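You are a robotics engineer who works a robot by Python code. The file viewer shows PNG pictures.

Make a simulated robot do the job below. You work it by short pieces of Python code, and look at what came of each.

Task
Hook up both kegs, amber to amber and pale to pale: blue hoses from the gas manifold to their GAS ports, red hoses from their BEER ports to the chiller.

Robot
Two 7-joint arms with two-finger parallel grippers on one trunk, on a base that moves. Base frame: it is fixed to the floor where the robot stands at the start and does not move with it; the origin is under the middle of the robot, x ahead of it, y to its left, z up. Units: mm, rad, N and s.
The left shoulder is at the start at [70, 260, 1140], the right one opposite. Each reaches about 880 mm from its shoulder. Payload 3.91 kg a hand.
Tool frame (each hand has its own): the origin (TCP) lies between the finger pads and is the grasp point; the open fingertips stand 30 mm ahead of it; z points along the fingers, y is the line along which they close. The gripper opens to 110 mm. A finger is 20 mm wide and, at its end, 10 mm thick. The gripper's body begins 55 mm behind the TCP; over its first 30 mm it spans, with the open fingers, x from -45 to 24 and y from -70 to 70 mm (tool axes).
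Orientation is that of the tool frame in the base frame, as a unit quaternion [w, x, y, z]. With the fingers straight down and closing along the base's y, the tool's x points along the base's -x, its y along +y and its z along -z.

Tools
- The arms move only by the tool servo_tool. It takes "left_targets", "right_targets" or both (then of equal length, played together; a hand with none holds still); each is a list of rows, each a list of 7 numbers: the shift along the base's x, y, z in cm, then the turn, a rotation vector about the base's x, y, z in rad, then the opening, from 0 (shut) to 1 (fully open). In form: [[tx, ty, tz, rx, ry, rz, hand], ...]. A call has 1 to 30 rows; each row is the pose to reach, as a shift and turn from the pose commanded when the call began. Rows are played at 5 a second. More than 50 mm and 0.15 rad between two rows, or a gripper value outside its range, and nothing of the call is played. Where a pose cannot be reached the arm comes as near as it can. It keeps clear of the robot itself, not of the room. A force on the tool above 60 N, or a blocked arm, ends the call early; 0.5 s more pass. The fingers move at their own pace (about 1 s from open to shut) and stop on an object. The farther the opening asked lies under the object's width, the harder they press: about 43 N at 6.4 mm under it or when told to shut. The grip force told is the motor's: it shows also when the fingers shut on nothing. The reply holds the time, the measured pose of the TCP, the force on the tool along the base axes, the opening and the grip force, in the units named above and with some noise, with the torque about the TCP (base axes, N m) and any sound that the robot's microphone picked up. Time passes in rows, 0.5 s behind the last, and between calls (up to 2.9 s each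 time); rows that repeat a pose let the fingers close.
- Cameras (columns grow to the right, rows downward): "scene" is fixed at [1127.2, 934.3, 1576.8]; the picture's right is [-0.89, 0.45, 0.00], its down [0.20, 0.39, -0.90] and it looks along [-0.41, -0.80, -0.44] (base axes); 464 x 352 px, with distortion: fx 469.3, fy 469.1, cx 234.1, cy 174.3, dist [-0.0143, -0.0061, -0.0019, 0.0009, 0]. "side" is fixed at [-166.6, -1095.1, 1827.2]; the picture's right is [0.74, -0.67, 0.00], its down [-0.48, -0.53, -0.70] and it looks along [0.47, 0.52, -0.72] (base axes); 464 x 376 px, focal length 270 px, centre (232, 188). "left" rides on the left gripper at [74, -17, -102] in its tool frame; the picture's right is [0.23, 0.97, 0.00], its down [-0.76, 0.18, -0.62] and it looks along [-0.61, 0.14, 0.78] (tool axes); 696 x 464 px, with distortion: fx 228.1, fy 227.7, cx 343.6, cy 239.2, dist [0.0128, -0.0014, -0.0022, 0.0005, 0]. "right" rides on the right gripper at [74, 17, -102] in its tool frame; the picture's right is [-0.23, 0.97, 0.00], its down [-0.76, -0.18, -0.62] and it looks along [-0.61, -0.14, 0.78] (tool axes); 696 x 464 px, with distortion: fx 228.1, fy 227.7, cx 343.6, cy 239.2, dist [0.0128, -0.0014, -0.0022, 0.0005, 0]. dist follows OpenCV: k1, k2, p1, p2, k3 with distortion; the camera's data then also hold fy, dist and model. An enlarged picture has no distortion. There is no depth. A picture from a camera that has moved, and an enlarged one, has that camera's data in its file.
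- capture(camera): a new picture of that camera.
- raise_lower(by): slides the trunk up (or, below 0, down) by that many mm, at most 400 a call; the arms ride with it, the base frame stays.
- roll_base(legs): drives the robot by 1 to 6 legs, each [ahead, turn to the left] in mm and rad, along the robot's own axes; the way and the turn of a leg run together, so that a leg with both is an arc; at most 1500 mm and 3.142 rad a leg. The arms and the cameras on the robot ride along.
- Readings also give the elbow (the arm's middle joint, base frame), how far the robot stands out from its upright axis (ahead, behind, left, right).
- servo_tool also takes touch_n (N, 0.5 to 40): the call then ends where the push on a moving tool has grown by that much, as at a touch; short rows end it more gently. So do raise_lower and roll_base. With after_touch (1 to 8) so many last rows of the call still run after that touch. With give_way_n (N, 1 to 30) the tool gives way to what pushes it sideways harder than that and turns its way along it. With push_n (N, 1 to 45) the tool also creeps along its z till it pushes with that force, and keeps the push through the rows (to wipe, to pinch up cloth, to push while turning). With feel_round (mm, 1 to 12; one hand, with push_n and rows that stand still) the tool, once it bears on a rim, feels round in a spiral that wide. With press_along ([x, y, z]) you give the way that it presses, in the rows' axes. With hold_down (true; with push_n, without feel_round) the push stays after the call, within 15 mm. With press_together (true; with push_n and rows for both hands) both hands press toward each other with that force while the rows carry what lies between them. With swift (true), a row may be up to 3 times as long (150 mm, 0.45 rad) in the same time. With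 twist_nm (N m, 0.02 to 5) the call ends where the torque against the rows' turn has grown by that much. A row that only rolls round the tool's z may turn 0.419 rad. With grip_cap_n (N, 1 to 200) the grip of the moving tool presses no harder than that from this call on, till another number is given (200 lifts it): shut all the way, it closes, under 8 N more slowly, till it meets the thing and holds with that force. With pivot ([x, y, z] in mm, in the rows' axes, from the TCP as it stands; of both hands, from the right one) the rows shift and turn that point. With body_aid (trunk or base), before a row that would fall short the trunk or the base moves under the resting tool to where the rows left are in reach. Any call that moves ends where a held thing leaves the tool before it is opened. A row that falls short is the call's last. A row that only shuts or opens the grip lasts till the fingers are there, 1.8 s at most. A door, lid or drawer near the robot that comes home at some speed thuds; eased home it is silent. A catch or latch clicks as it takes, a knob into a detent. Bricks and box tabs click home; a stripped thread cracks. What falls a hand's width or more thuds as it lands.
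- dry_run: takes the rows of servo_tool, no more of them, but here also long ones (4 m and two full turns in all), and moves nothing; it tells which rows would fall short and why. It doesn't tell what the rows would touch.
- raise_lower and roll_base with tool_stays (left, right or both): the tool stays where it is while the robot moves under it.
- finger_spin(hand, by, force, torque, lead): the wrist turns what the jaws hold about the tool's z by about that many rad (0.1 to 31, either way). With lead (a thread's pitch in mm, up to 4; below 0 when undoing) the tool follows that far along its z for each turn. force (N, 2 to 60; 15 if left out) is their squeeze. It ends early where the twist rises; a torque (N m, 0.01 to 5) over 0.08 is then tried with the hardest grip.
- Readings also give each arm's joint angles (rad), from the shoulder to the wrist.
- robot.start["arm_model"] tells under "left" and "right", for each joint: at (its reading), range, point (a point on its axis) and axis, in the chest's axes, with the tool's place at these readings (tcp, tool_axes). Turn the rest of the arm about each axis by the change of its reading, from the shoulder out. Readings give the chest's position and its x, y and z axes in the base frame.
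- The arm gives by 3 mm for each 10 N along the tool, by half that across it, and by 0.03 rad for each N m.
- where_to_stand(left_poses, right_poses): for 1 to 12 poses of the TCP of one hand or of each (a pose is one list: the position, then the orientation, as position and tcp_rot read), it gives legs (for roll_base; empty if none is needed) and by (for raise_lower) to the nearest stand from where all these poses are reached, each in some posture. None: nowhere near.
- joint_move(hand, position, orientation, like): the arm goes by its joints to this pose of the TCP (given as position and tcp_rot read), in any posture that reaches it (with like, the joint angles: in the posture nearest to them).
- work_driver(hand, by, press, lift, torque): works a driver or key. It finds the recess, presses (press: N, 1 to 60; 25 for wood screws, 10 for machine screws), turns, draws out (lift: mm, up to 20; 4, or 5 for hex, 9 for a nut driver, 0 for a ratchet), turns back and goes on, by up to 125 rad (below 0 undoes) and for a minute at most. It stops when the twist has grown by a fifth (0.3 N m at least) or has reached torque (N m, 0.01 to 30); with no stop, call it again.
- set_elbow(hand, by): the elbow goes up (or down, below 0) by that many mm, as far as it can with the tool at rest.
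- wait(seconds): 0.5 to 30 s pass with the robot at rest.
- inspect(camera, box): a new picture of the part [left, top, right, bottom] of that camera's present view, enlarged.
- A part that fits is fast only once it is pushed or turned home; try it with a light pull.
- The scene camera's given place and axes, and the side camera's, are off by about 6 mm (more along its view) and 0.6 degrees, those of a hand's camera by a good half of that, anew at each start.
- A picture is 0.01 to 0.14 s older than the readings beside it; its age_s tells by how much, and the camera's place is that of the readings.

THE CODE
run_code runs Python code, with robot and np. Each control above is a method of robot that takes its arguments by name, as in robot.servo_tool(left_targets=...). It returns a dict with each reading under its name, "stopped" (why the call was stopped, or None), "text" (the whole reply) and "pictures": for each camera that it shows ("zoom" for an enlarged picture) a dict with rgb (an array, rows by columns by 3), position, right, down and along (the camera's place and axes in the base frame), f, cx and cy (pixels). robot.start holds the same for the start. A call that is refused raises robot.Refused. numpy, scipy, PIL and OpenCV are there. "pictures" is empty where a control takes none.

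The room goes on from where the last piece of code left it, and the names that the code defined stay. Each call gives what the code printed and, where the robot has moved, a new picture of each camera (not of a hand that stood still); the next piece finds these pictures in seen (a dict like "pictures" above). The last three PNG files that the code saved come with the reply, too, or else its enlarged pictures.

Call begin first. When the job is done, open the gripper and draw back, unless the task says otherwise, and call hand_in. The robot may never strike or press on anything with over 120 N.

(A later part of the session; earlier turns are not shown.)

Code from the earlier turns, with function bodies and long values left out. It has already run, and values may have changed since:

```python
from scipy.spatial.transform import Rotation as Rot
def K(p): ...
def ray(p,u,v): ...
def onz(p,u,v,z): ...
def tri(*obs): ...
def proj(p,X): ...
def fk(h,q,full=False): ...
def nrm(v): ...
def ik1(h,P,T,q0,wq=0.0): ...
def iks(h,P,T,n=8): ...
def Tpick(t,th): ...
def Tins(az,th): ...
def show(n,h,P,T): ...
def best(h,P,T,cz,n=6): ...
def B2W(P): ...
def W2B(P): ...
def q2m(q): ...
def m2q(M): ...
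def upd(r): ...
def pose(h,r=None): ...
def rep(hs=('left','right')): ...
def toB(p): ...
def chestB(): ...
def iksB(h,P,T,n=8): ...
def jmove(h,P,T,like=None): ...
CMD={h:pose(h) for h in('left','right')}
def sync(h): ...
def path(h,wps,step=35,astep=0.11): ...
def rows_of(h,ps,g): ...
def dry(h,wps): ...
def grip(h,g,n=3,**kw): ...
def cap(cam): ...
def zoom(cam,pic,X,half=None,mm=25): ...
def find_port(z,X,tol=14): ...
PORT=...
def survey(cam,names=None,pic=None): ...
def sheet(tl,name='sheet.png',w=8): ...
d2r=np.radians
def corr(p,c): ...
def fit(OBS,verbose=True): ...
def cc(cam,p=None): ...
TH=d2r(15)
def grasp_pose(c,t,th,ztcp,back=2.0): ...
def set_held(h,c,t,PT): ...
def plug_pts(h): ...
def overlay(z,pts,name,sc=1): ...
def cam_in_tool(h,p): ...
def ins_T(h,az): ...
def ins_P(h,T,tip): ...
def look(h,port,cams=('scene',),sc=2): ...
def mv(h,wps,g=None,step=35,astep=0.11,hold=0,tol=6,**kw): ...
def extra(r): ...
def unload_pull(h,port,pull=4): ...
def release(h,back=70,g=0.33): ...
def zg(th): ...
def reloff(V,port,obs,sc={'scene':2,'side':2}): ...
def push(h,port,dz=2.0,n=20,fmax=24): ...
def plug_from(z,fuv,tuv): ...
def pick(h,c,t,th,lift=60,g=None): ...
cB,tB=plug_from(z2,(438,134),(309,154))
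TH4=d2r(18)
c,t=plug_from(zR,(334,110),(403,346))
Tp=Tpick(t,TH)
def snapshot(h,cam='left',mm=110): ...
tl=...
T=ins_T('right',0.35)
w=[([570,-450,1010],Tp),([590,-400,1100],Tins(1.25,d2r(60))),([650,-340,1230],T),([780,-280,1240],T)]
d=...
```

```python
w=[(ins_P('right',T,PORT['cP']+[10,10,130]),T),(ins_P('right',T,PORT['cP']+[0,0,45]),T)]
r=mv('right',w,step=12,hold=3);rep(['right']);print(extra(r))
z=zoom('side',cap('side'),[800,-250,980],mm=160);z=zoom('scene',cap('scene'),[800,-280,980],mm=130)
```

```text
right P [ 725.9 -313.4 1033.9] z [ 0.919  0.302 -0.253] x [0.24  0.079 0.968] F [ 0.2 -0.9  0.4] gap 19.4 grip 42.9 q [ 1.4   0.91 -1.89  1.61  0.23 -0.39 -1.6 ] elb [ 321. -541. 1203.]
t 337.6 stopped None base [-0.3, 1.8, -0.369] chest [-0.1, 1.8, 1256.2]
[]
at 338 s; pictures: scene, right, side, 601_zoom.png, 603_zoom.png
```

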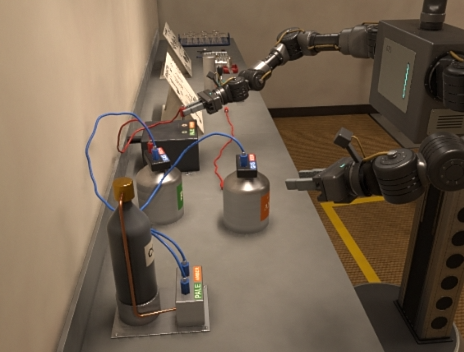

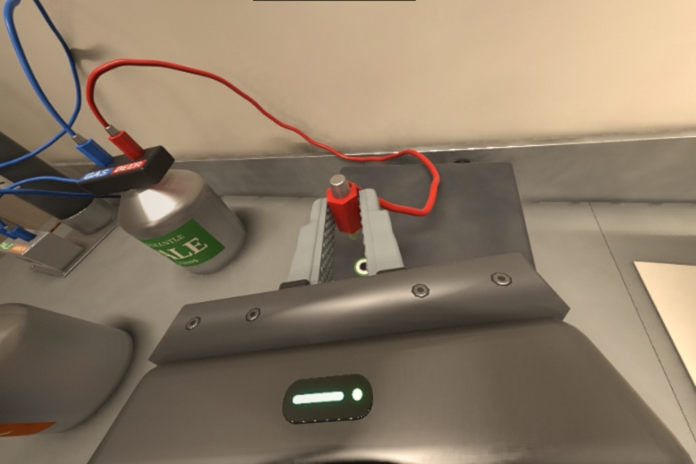

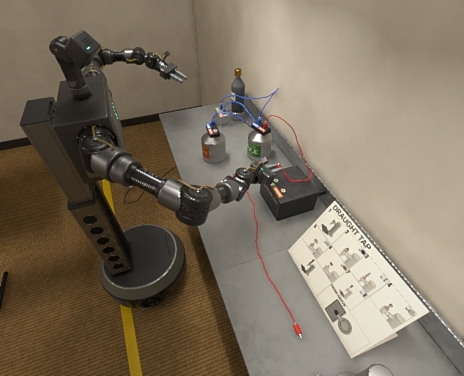

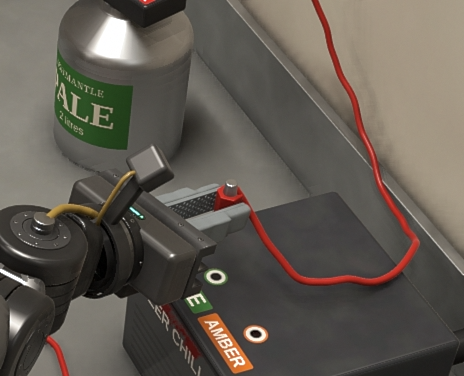

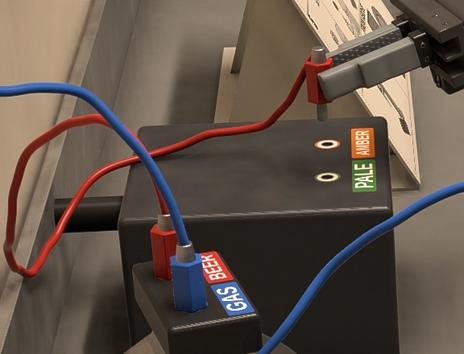

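```python
r=mv('right',[(ins_P('right',T,PORT['cP']+[0,0,7]),T)],step=8,hold=3);rep(['right'])
V=look('right','cP',('scene','side'))
```

```text
right P [ 725.4 -313.6  995.3] z [ 0.919  0.302 -0.253] x [0.24  0.079 0.968] F [ 0.5  0.1 -0.3] gap 19.4 grip 43.1 q [ 1.31  0.87 -1.89  1.54  0.31 -0.36 -1.64] elb [ 327. -530. 1180.]
t 339.3 stopped None base [-0.3, 1.8, -0.369] chest [-0.1, 1.6, 1256.2]
right port [[378.2 275.3]] found None tip [[375.4 250.2]]
scene port [[260.7 164.3]] found None tip [[261.1 152. ]]
side port [[241.5 207.9]] found None tip [[242.5 202.1]]
[  74.579   17.481 -101.519] tip-port [-0.6 -1.1  7.4]
at 339 s; pictures: scene, right, side, v_right.png, v_scene.png, v_side.png
```

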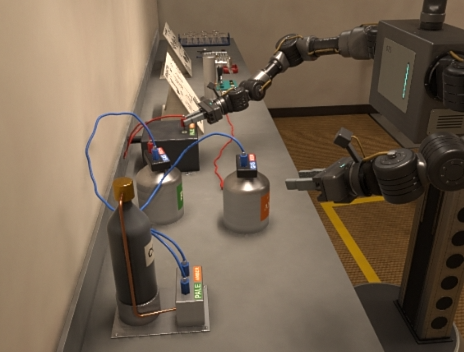

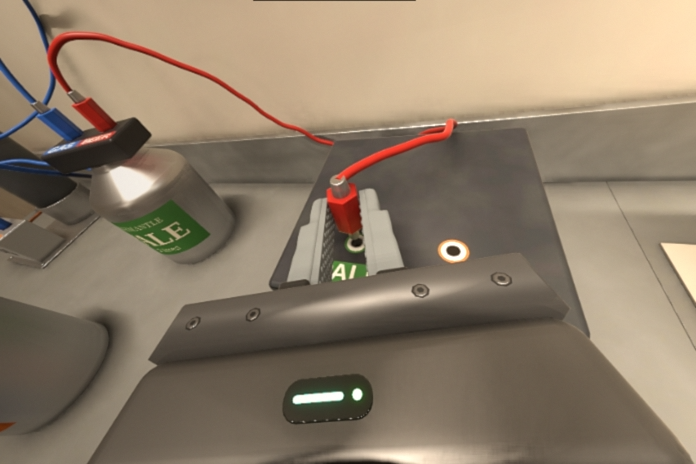

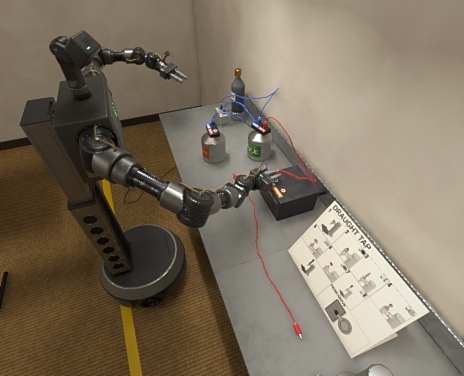

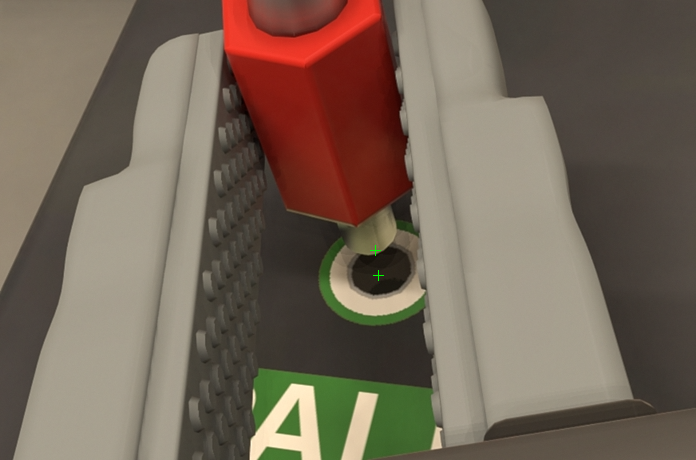

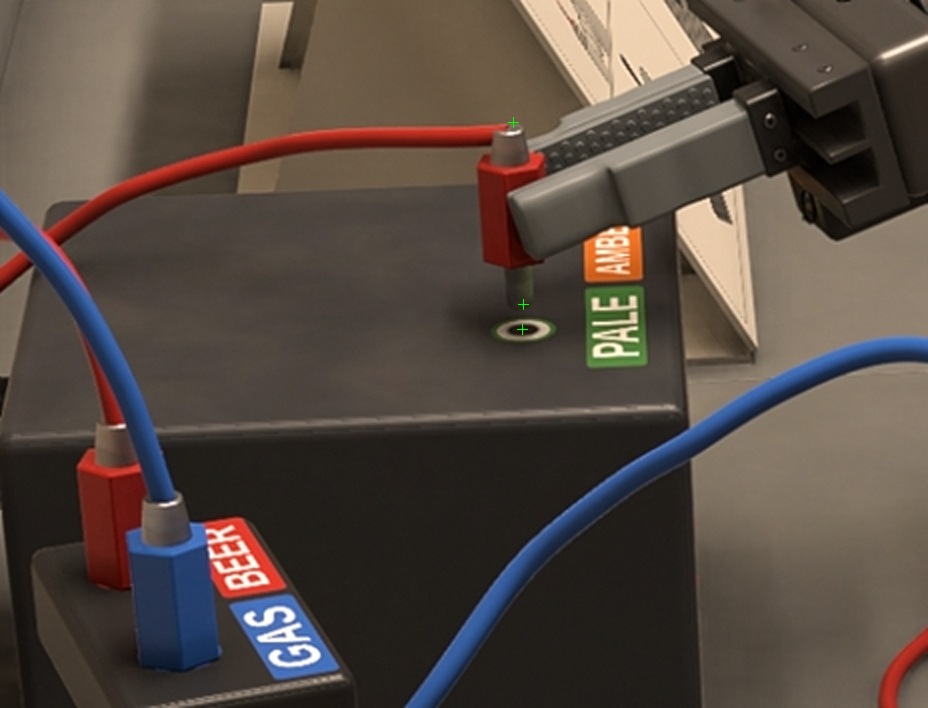

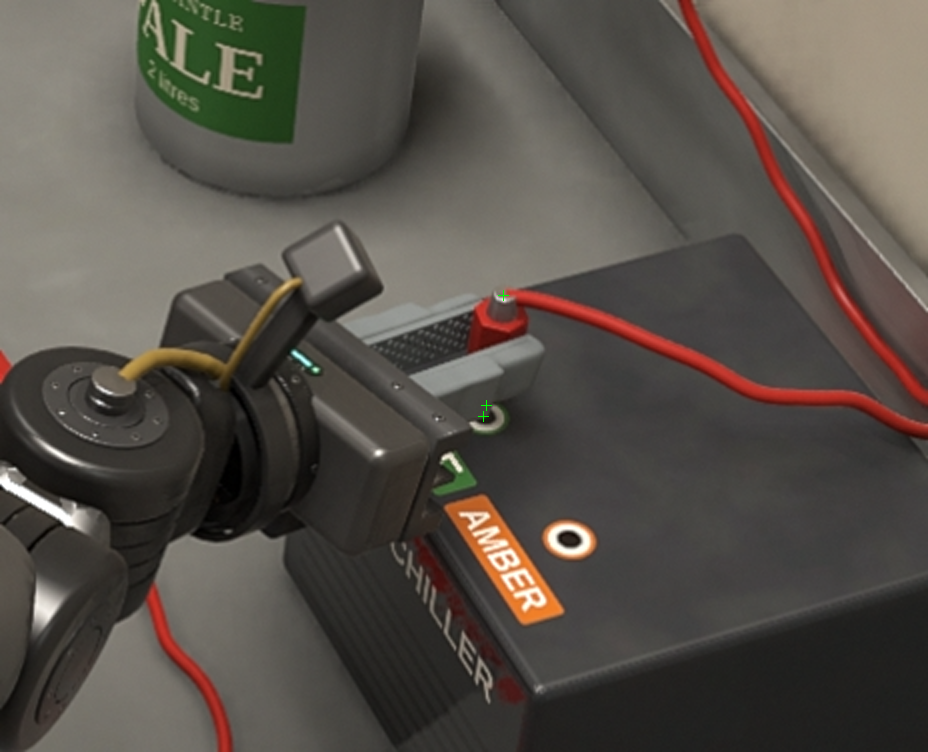

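```python
o=reloff(V,'cP',{'right':((371,231),(382,270)),'scene':((520.5,304),(523,330))})
mv('right',[(CMD['right'][0]-o+[0,0,3],None)],step=4,hold=2)
ok=push('right','cP');print(ok)
if ok:
    unload_pull('right','cP',pull=2.5);release('right',g=0.33)
    p=cap('right');z=zoom('right',p,PORT['cP']+[0,-15,15],mm=55)
else: V=look('right','cP',('scene','side'))
```

```text
tip-port [0.48 0.26 8.63] [0.3, 0.3]
cmd z 987.4 tip-port [-0.2 -1.8  0.2] F [0.4 0.5 0.6] M [0.02 0.01 0.02] []
cmd z 985.4 tip-port [-0.3 -1.1 -1.3] F [-0.1 -0.8  0.6] M [-0.02  0.    0.01] []
cmd z 983.4 tip-port [-0.6 -0.4 -4.2] F [-1.8 -0.1  1.7] M [-0.03 -0.01 -0.01] []
cmd z 981.4 tip-port [-1.7 -1.1 -3.4] F [-1.7 -0.9  4. ] M [-0.04  0.01  0.  ] []
cmd z 979.4 tip-port [-1.2 -1.2 -7.2] F [-0.1 -1.3  4.1] M [-0.02 -0.11  0.01] []
cmd z 977.4 tip-port [-1.5 -1.7 -5.7] F [-0.9 -0.7  5.7] M [-0.01 -0.14 -0.06] []
cmd z 975.4 tip-port [  0.   -0.6 -10.2] F [ 0.2 -1.1  4.5] M [-0.   -0.13 -0.01] []
cmd z 973.4 tip-port [  0.   -0.6 -10.5] F [-1.2 -1.6  6. ] M [ 0.02 -0.11 -0.04] []
cmd z 971.4 tip-port [ -1.7  -2.  -11.5] F [-1.1 -0.8  7.8] M [ 0.04 -0.16 -0.03] []
cmd z 969.4 tip-port [ -1.8  -2.  -11.9] F [-2.1 -1.1 10.4] M [ 0.04 -0.17  0.  ] []
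cmd z 967.4 tip-port [ -0.9  -1.6 -11.7] F [-3.   0.  13.5] M [ 0.11 -0.24  0.02] []
cmd z 965.4 tip-port [ -0.9  -1.6 -12.1] F [-2.7 -1.8 14.7] M [ 0.09 -0.26  0.  ] []
cmd z 963.4 tip-port [ -0.6  -2.1 -16.2] F [-1.1 -0.7 11. ] M [ 0.08 -0.21  0.01] ['heard: snap']
cmd z 961.4 tip-port [ -0.6  -2.2 -16.3] F [-2.2 -1.4 15.6] M [ 0.05 -0.24 -0.01] []
True
pull: cmd 971.1 [ -0.7  -2.2 -16.3] [ 0.9  0.8 -0.3]
pull: cmd 972.6 [ -0.8  -2.3 -16.3] [-1.5  0.7 -3. ]
rest [ -0.8  -2.2 -16.3] [-1.1  0.  -1.3]
[] [-0.2  0.2 -0.6]
at 356 s; pictures: scene, right, side, 635_zoom.png
```

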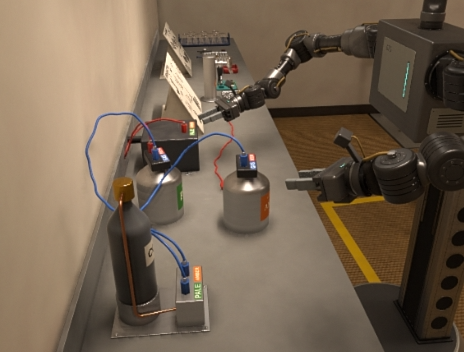

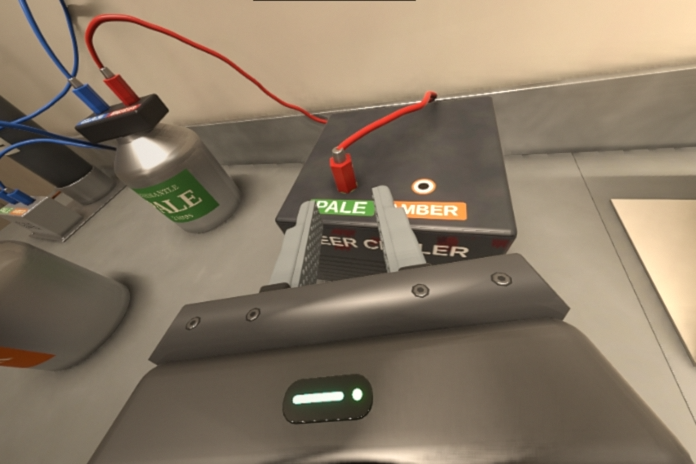

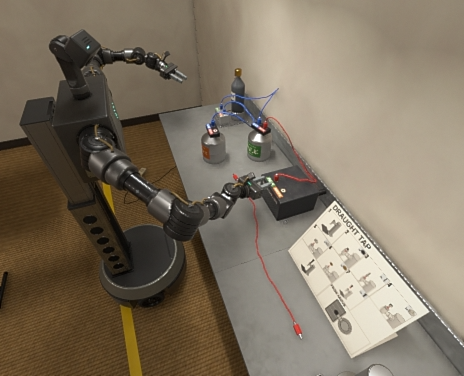

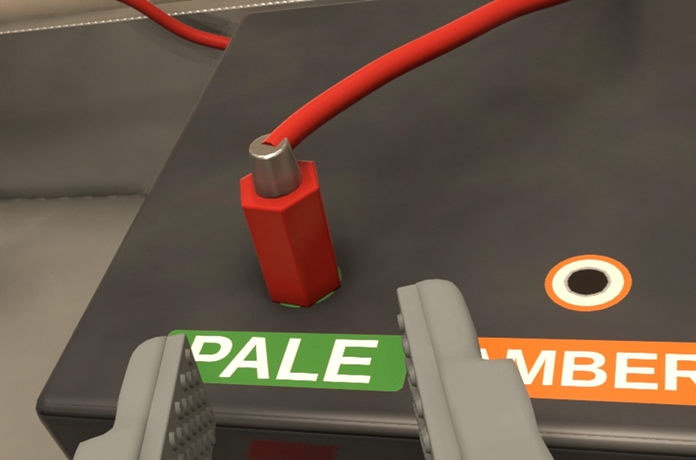

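```python
mv('right',[([640,-340,1070],None)],step=20)
r=upd(robot.raise_lower(by=80,tool_stays='both'))
c,t=cB,tB
P,T=grasp_pose(c,t,TH4,zg(TH4))
w=[([590,-240,1070],Tins(-0.3,d2r(55))),([590,-190,1030],Tins(-1.0,d2r(85))),([610,-150,980],T),(P+[0,-10,70],T)]
d=dry('right',w+[(P,T)])['text'];print(d)
if 'every row' in d:
    mv('right',w,g=0.33,step=25,hold=2);rep(['right'])
    pR=cap('right');zR=cc('right',zoom('right',pR,c,mm=40));overlay(zR,[c+29.5*t,c-25.3*t],'a.png');
```

```text
every row is in reach
right P [ 625.2 -125.8  922.9] z [-0.054  0.3   -0.952] x [ 0.072 -0.95  -0.304] F [-0.1 -0.6 -0.5] gap 36.4 grip 0.0 q [ 1.4   0.21 -1.88  0.92 -1.02  0.33  0.71] elb [ 439. -309. 1264.]
t 364.7 stopped None base [-0.3, 1.8, -0.369] chest [1.3, -0.6, 1337.8]
at 365 s; pictures: scene, right, side, a.png
```

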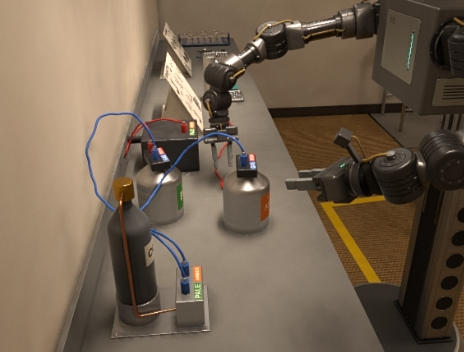

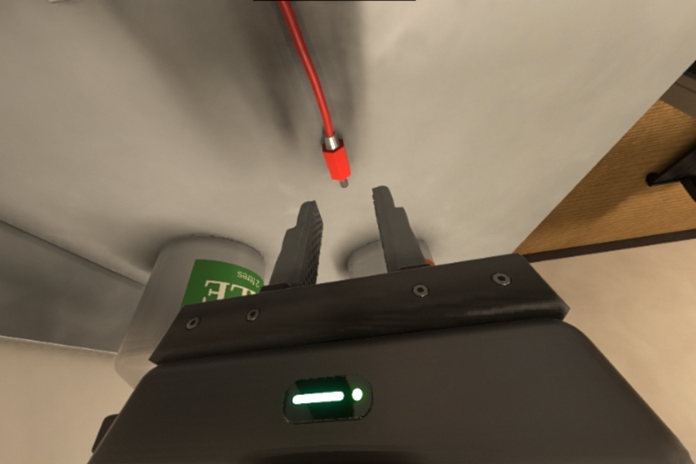

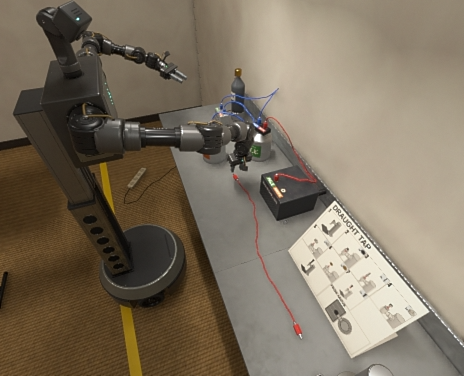

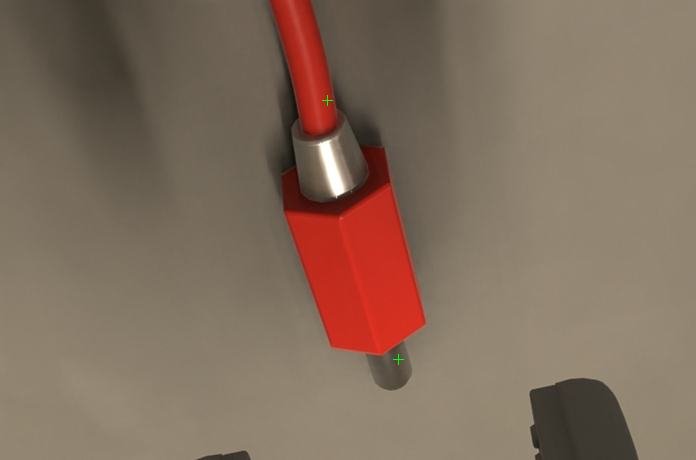

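```python
c,t=plug_from(zR,(318,124),(392,374))
ok=pick('right',c,t,TH4,lift=60)
if ok:
    Tp=CMD['right'][1]
    for az in[0.5,0.65,0.8]:
        T=ins_T('right',az)
        w=[([600,-100,1010],Tp),([590,-70,1110],T)]
        d=dry('right',w+[(ins_P('right',T,PORT['aB']+[0,0,50]),T),(ins_P('right',T,PORT['aB']+[0,0,-30]),T)])['text'];print(az,d)
        if 'every row' in d:
            r=mv('right',w,step=15,astep=0.08,hold=2);rep(['right']);print(extra(r));break
```

```text
len 54.9 c [ 626.2 -101.4  830. ] t [-0.091  0.996  0.   ]
right P [ 627.1 -111.   852.9] z [-0.057  0.301 -0.952] x [ 0.078 -0.949 -0.305] F [ 0.1 -0.1  0.1] gap 19.4 grip 43.0 q [ 1.27  0.05 -1.99  0.6  -0.92  0.44  0.61] elb [ 429. -252. 1213.]
t 370.4 stopped None base [-0.3, 1.8, -0.369] chest [1.5, -0.6, 1337.8]
{'c': array([-1.959,  0.   , 24.569]), 'a': array([-0.951,  0.   ,  0.309])}
right P [ 627.  -110.9  913.3] z [-0.057  0.301 -0.952] x [ 0.078 -0.949 -0.305] F [-0.2 -0.2 -0.7] gap 19.4 grip 43.4 q [ 1.38  0.16 -1.88  0.84 -1.02  0.34  0.68] elb [ 438. -291. 1254.]
t 371.9 stopped None base [-0.3, 1.8, -0.369] chest [1.5, -0.7, 1337.8]
[]
0.5 every row is in reach
right P [ 589.5  -71.3 1112.2] z [ 0.852  0.428 -0.302] x [0.268 0.139 0.953] F [-0.2 -1.2  0.1] gap 19.4 grip 42.9 q [ 1.61  0.46 -2.34  2.05  0.6  -1.03 -1.64] elb [ 420. -410. 1330.]
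t 380.4 stopped None base [-0.3, 1.8, -0.369] chest [1.3, -0.2, 1339.0]
[]
at 380 s; pictures: scene, right, side, held.png
```

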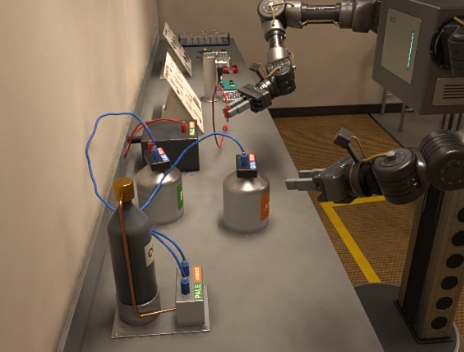

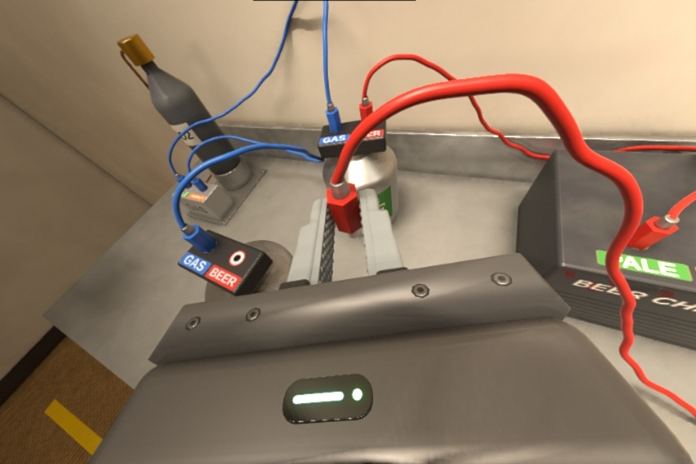

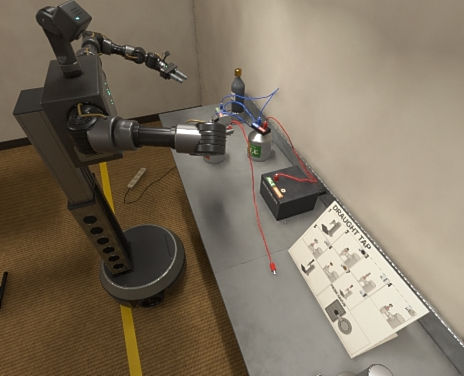

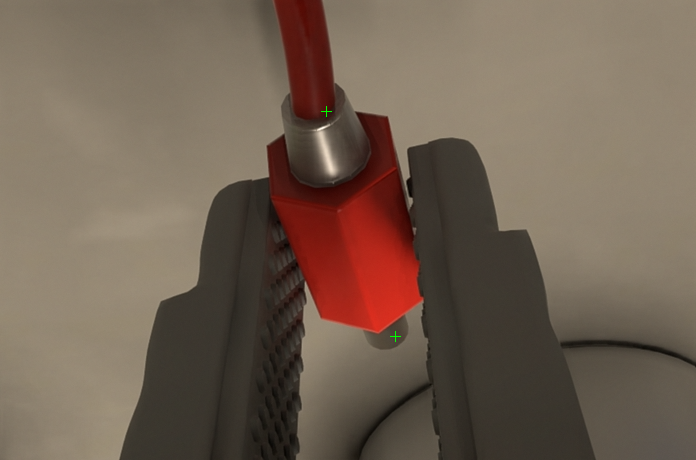

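```python
w=[(ins_P('right',T,PORT['aB']+[0,-30,45]),T),(ins_P('right',T,PORT['aB']+[0,0,28]),T),(ins_P('right',T,PORT['aB']+[0,0,7]),T)]
r=mv('right',w,step=10,hold=3);rep(['right']);print(extra(r))
V=look('right','aB',('scene','left'))
```

```text
right P [ 559.2   71.6 1065.2] z [ 0.852  0.427 -0.302] x [0.269 0.138 0.953] F [-0.2 -0.2 -0.2] gap 19.4 grip 43.3 q [ 1.4   0.11 -2.2   1.84  0.6  -1.23 -1.7 ] elb [ 441. -277. 1255.]
t 387.9 stopped None base [-0.3, 1.8, -0.369] chest [0.1, 0.4, 1337.3]
[]
right port [[376.  271.8]] found None tip [[376.3 245.8]]
scene port [[258.9 167.1]] found None tip [[257.4 153.3]]
left port [[346.7 256. ]] found None tip [[359.9 236.4]]
[  75.216   15.881 -100.766] tip-port [ 0.6 -1.   6.7]
at 390 s; pictures: scene, right, side, v_right.png, v_scene.png, v_left.png
```

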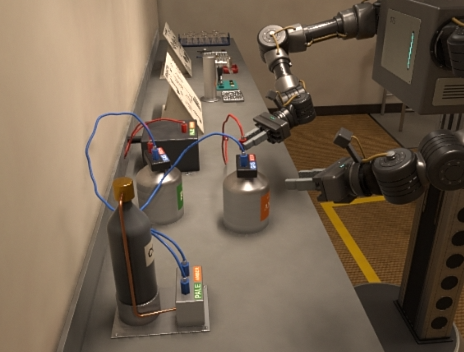

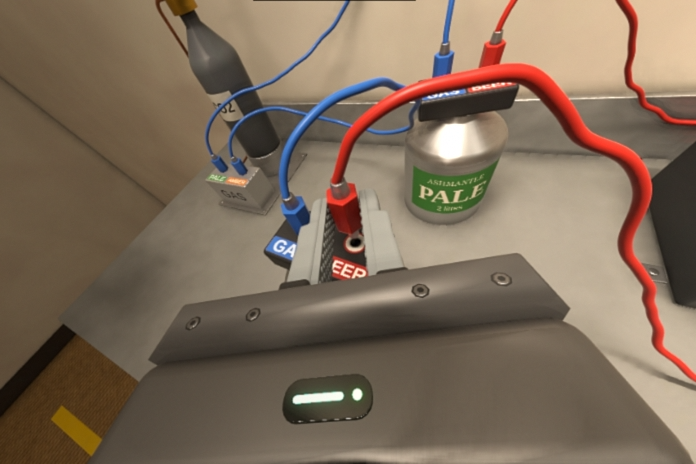

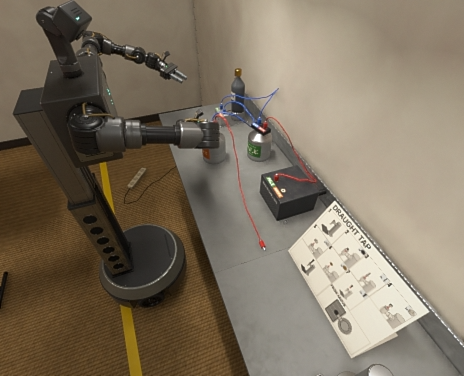

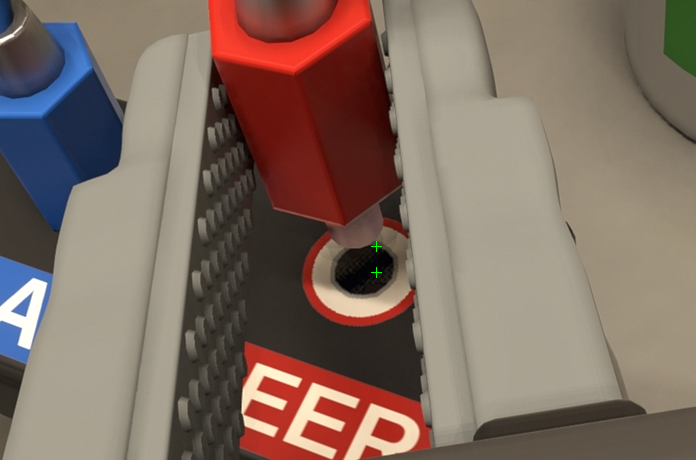

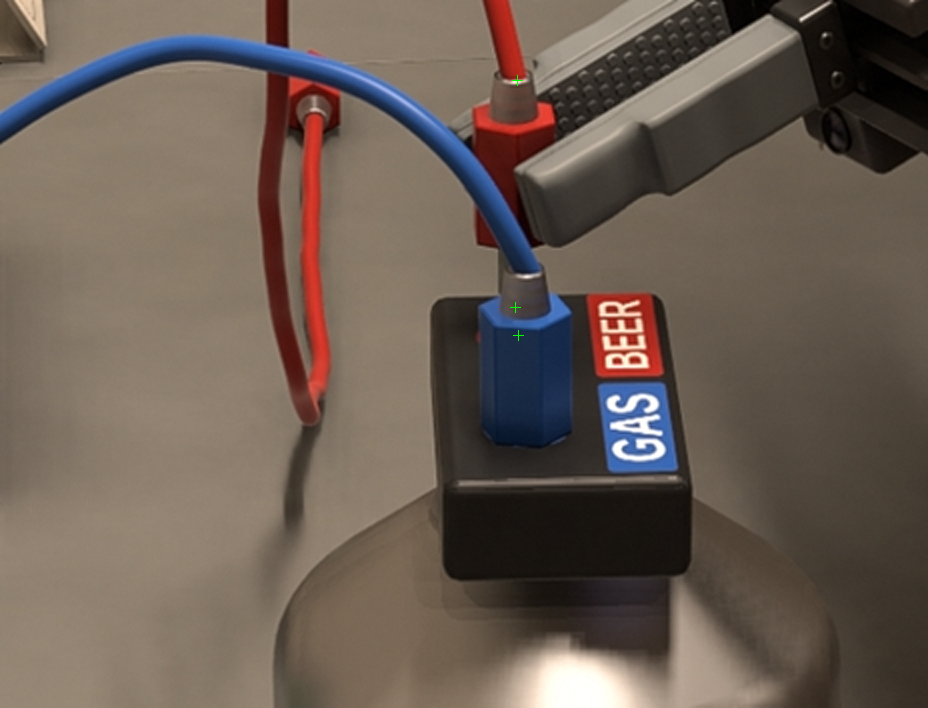

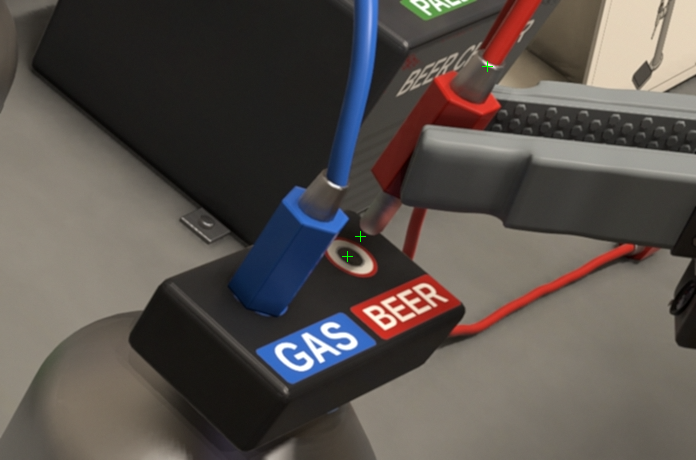

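```python
o=reloff(V,'aB',{'right':((356,224),(365,271)),'left':((371,226),(351,257))})
mv('right',[(CMD['right'][0]-o+[0,0,3],None)],step=4,hold=2)
ok=push('right','aB');print(ok)
if ok:
    unload_pull('right','aB',pull=2.5);release('right',g=0.29,back=60)
    p=cap('right');z=zoom('right',p,PORT['aB']+[0,15,15],mm=55)
    pD=cap('side');X=onz(cc('side',pD),263,245,830);zD_=cc('side',zoom('side',pD,X,mm=60));print(X)
else: V=look('right','aB',('scene','left'))
```

```text
tip-port [ 0.91 -0.18 11.09] [0.1, 0.1]
cmd z 1055.6 tip-port [-0.1 -1.3 -2.8] F [ 0.2 -0.5 -0.2] M [0.02 0.03 0.02] []
cmd z 1053.6 tip-port [-0.5 -1.1 -3.6] F [-0.2  0.5 -0.3] M [0.02 0.02 0.  ] []
cmd z 1051.6 tip-port [-0.3 -0.3 -6.4] F [2.2 1.9 0.7] M [ 0.1  -0.06  0.01] []
cmd z 1049.6 tip-port [-0.2  0.9 -7.7] F [0.8 1.8 2.6] M [ 0.13 -0.06  0.01] []
cmd z 1047.6 tip-port [ 0.9 -0.  -9.3] F [0.2 0.8 5.1] M [ 0.11 -0.12 -0.01] []
cmd z 1045.6 tip-port [  1.3  -0.6 -11.5] F [0.8 1.4 3.1] M [ 0.09 -0.07  0.02] []
cmd z 1043.6 tip-port [ -0.3  -0.5 -13.6] F [-0.1  0.9  4.9] M [ 0.1  -0.08  0.03] []
cmd z 1041.6 tip-port [ -0.3  -1.2 -12.8] F [-1.1  0.4  7.8] M [ 0.11 -0.15  0.01] []
cmd z 1039.6 tip-port [ -0.3  -1.2 -13.2] F [-0.8  0.2 10.3] M [ 0.15 -0.18  0.02] []
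cmd z 1037.6 tip-port [  0.9   0.3 -14.5] F [-0.2  0.8 13.1] M [ 0.17 -0.29  0.01] []
cmd z 1035.6 tip-port [  0.3   1.4 -15.6] F [-0.7 -0.1 15. ] M [ 0.21 -0.34  0.04] []
cmd z 1033.6 tip-port [  0.2  -0.1 -17.9] F [-0.1  0.3 12.1] M [ 0.17 -0.2   0.05] ['heard: snap']
cmd z 1031.6 tip-port [  0.2  -0.1 -17.9] F [-0.9 -0.  16.4] M [ 0.13 -0.28  0.05] []
True
pull: cmd 1040.2 [  0.   -0.2 -17.9] [ 0.2  2.1 -2.7]
rest [  0.   -0.2 -17.9] [-0.4  0.2 -0.1]
[] [-0.7 -0.4 -0.8]
[ 585.294 -535.996  830.   ]
at 407 s; pictures: scene, right, side, 682_zoom.png, 684_zoom.png
```

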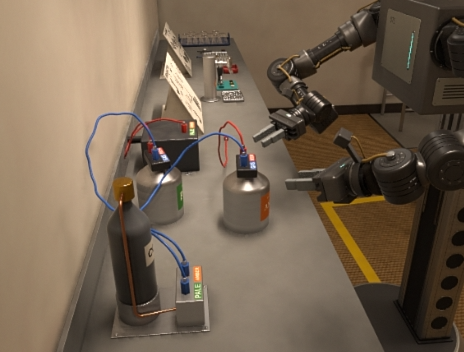

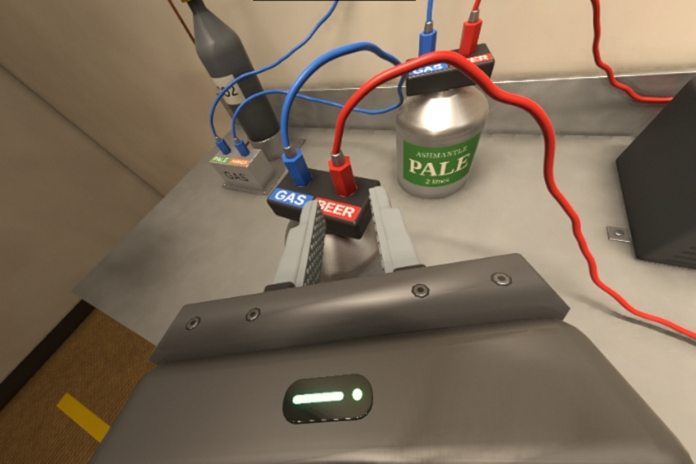

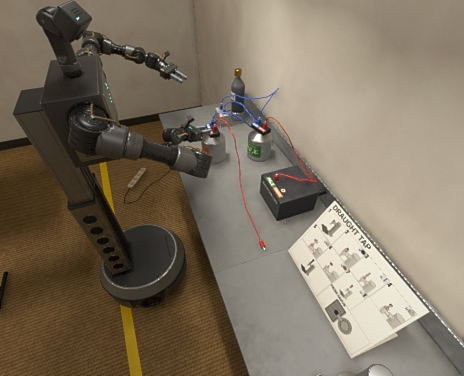

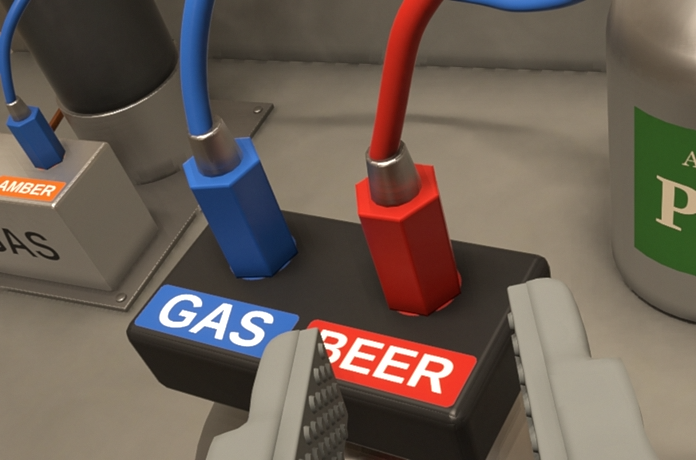

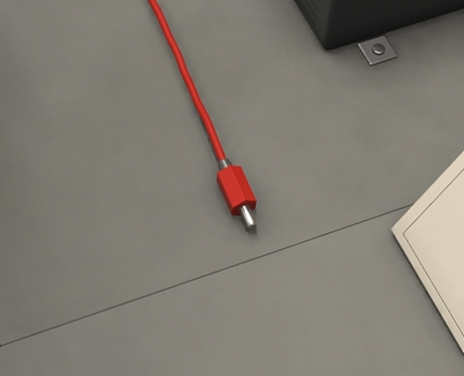

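```python
c,t=plug_from(zD_,(223,161),(251,229))
w=[([490,25,1120],None),([490,-50,1170],Tins(0.7,d2r(25))),([550,-280,1160],Tins(0.8,d2r(35)))]
d=dry('right',w)['text'];print(d)
if 'every row' in d:
    r=mv('right',w,step=20,hold=1,g=0.33);print(extra(r))
    r=upd(robot.raise_lower(by=-80,tool_stays='both'))
    P,T=grasp_pose(c,t,TH,zg(TH))
    w=[([570,-430,1060],Tins(1.3,d2r(65))),(P+[-5,10,130],T),(P+[0,5,75],T)]
    d=dry('right',w+[(P-[0,0,5],T)])['text'];print(d)
    if 'every row' in d:
        r=mv('right',w,step=25,hold=2);rep(['right']);print(extra(r))
        pR=cap('right');zR=cc('right',zoom('right',pR,c,mm=45));overlay(zR,[c+29.5*t,c-25.3*t],'a.png');
```

```text
len 57.8 c [ 582.5 -533.3  830. ] t [-0.085 -0.996  0.   ]
right hand would fall short: row 1, 2 (row 1: joint 5, 7 at its end (1 is at the shoulder); short by 6.0 mm and 0.0 rad; another posture of the arm reaches the last pose; with body_aid the robot looks for a place from which the rows are in reach)
at 407 s; pictures: scene, side
```

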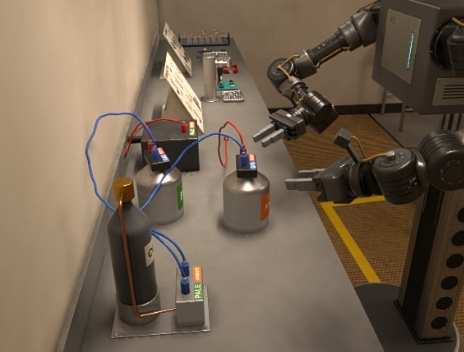

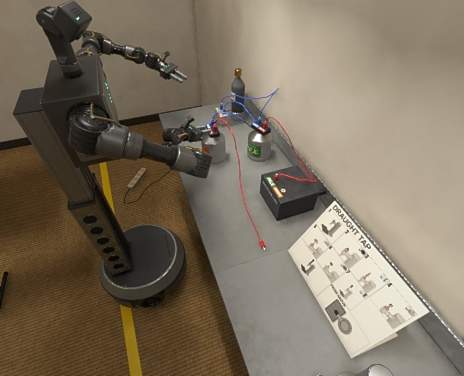

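```python
rep(['right'])
P0=CMD['right'][0]
for w in [[(P0+[0,-10,60],Tins(0.8,d2r(22))),([510,-60,1170],Tins(0.9,d2r(28))),([550,-280,1160],Tins(0.8,d2r(35)))],
          [(P0+[0,-25,45],Tins(0.75,d2r(30))),([510,-60,1160],Tins(0.9,d2r(35))),([550,-280,1160],Tins(0.8,d2r(35)))]]:
    d=dry('right',w)['text'];print(d)
    if 'every row' in d: break
if 'every row' in d:
    r=mv('right',w,step=20,hold=1,g=0.33);print(extra(r))
    r=upd(robot.raise_lower(by=-80,tool_stays='both'))
    P,T=grasp_pose(c,t,TH,zg(TH))
    w=[([570,-430,1060],Tins(1.3,d2r(65))),(P+[-5,10,130],T),(P+[0,5,75],T)]
    d=dry('right',w+[(P-[0,0,5],T)])['text'];print(d)
    if 'every row' in d:
        r=mv('right',w,step=25,hold=2);rep(['right']);print(extra(r))
        pR=cap('right');zR=cc('right',zoom('right',pR,c,mm=45));overlay(zR,[c+29.5*t,c-25.3*t],'a.png');
```

```text
right P [ 508.2   44.4 1060.2] z [ 0.851  0.428 -0.305] x [0.271 0.14  0.952] F [-0.7 -0.4 -0.8] gap 32.6 grip 0.0 q [ 1.07  0.15 -2.07  1.98  1.41 -1.16 -2.74] elb [ 394. -292. 1143.]
t 407.0 stopped None base [-0.2, 1.8, -0.369] chest [-1.0, 0.1, 1338.2]
every row is in reach
[]
every row is in reach
right P [ 583.5 -520.8  928. ] z [ 0.01  -0.253 -0.967] x [ 0.091  0.964 -0.252] F [ 0.1 -0.5  0.1] gap 36.2 grip 0.1 q [ 1.74  0.72 -2.29  1.2  -1.16  0.1  -2.55] elb [ 371. -493. 1288.]
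t 418.5 stopped None base [-0.3, 1.8, -0.369] chest [1.2, -0.5, 1256.7]
[]
at 418 s; pictures: scene, right, side, a.png
```

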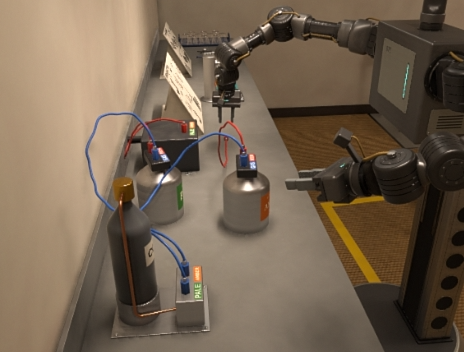

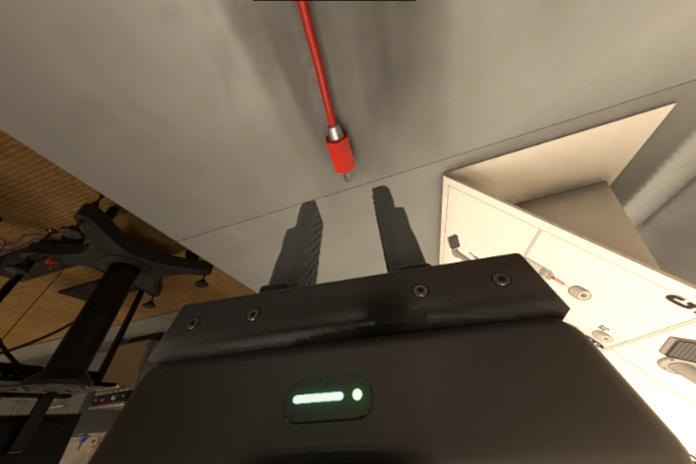

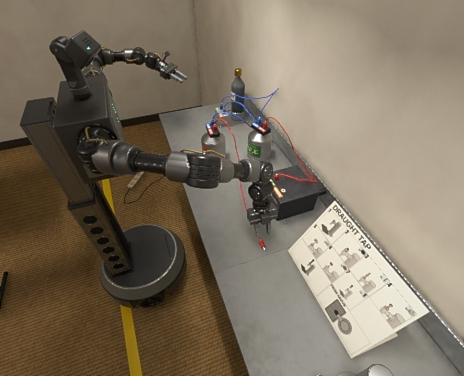

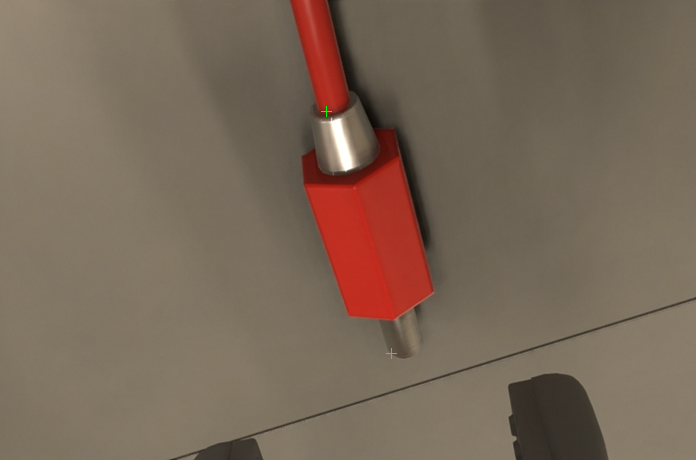

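```python
c,t=plug_from(zR,(334,106),(403,342))
ok=pick('right',c,t,TH,lift=40)
if ok:
    T=ins_T('right',0.35)
    tl=[]
    ws=[[([585,-460,960],CMD['right'][1])],[([585,-400,1030],Tins(1.3,d2r(60)))],[([630,-380,1080],T)]]
    d=dry('right',[x[0] for x in ws]+[(ins_P('right',T,PORT['cA']+[0,0,80]),T),(ins_P('right',T,PORT['cA']+[0,0,-30]),T)])['text'];print(d)
    if 'every row' in d:
        for w in ws:
            r=mv('right',w,step=15,astep=0.07,hold=2);print(extra(r),W2B(r['right_contact_force']).round(1))
            tl+=[snapshot('right','right',90),snapshot('right','scene',110)]
        sheet(tl[0::2]+tl[1::2],w=3);rep(['right'])
```

```text
len 53.3 c [ 584.9 -532.4  830. ] t [-0.055 -0.998  0.   ]
right P [ 585.  -525.3  852.9] z [ 0.015 -0.252 -0.968] x [ 0.063  0.966 -0.25 ] F [ 0.2  0.4 -0.6] gap 19.2 grip 43.0 q [ 1.57  0.67 -2.3   1.07 -1.02  0.09 -2.59] elb [ 383. -476. 1235.]
t 424.5 stopped None base [-0.3, 1.8, -0.369] chest [1.0, -0.5, 1256.7]
{'c': array([-1.393,  0.   , 23.908]), 'a': array([-0.966,  0.   ,  0.259])}
right P [ 584.4 -525.1  893.3] z [ 0.016 -0.254 -0.967] x [ 0.063  0.965 -0.253] F [-0.3  0.3 -0.7] gap 19.2 grip 43.0 q [ 1.66  0.7  -2.29  1.14 -1.09  0.09 -2.58] elb [ 376. -484. 1264.]
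t 425.8 stopped None base [-0.3, 1.8, -0.369] chest [1.0, -0.4, 1256.7]
[]
every row is in reach
[] [ 0.2  0.1 -0.6]
[] [ 0.1 -0.6  0. ]
[] [ 1.  -0.1 -0.3]
right P [ 629.6 -382.6 1080.5] z [ 0.917  0.306 -0.255] x [0.242 0.081 0.967] F [ 1.  -0.1 -0.3] gap 19.2 grip 42.4 q [ 1.3   1.25 -1.66  1.94  0.1  -0.37 -1.69] elb [ 214. -609. 1218.]
t 435.4 stopped None base [-0.3, 1.8, -0.369] chest [-0.5, -0.0, 1258.7]
at 435 s; pictures: scene, right, side, held.png, sheet.png
```

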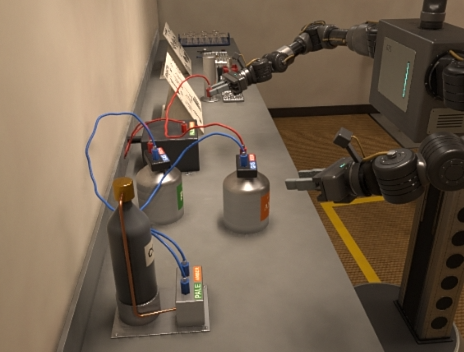

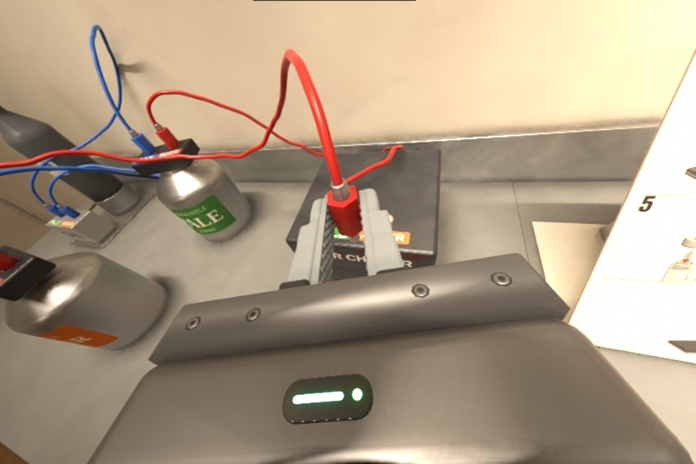

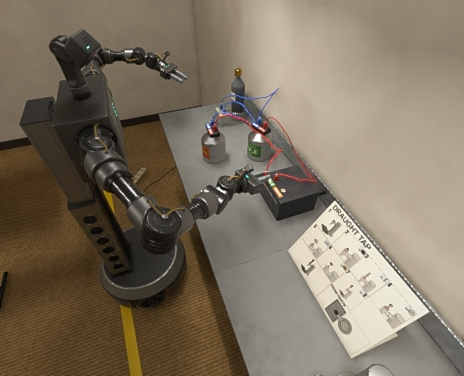

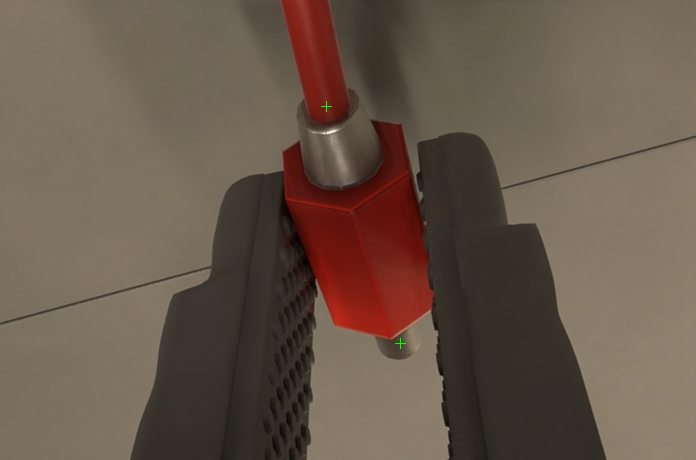

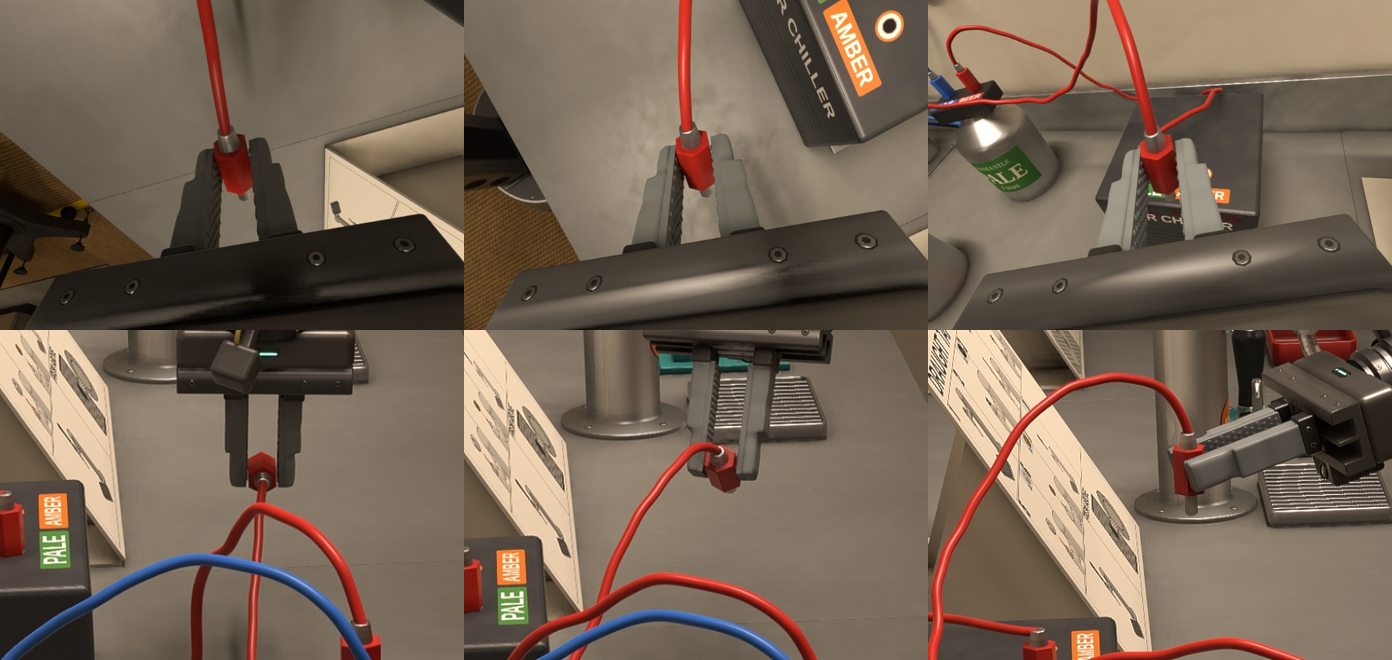

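```python
w=[(ins_P('right',T,PORT['cA']+[0,0,90]),T),(ins_P('right',T,PORT['cA']+[0,0,7]),T)]
r=mv('right',w,step=10,hold=3);rep(['right']);print(extra(r))
V=look('right','cA',('scene','side'))
```

```text
right P [ 727.4 -384.7  994.3] z [ 0.918  0.303 -0.255] x [0.242 0.081 0.967] F [ 0.4 -0.2  0.1] gap 19.2 grip 43.1 q [ 1.2   0.97 -1.68  1.45  0.21 -0.17 -1.69] elb [ 289. -555. 1161.]
t 439.9 stopped None base [-0.3, 1.8, -0.369] chest [1.5, 0.1, 1255.3]
[]
right port [[367.4 273. ]] found None tip [[376.9 248. ]]
scene port [[260.9 164.1]] found None tip [[259.8 153. ]]
side port [[242.1 202.8]] found None tip [[245.3 199.1]]
[  74.432   16.247 -101.13 ] tip-port [ 0.3 -2.5  6.3]
at 440 s; pictures: scene, right, side, v_right.png, v_scene.png, v_side.png
```

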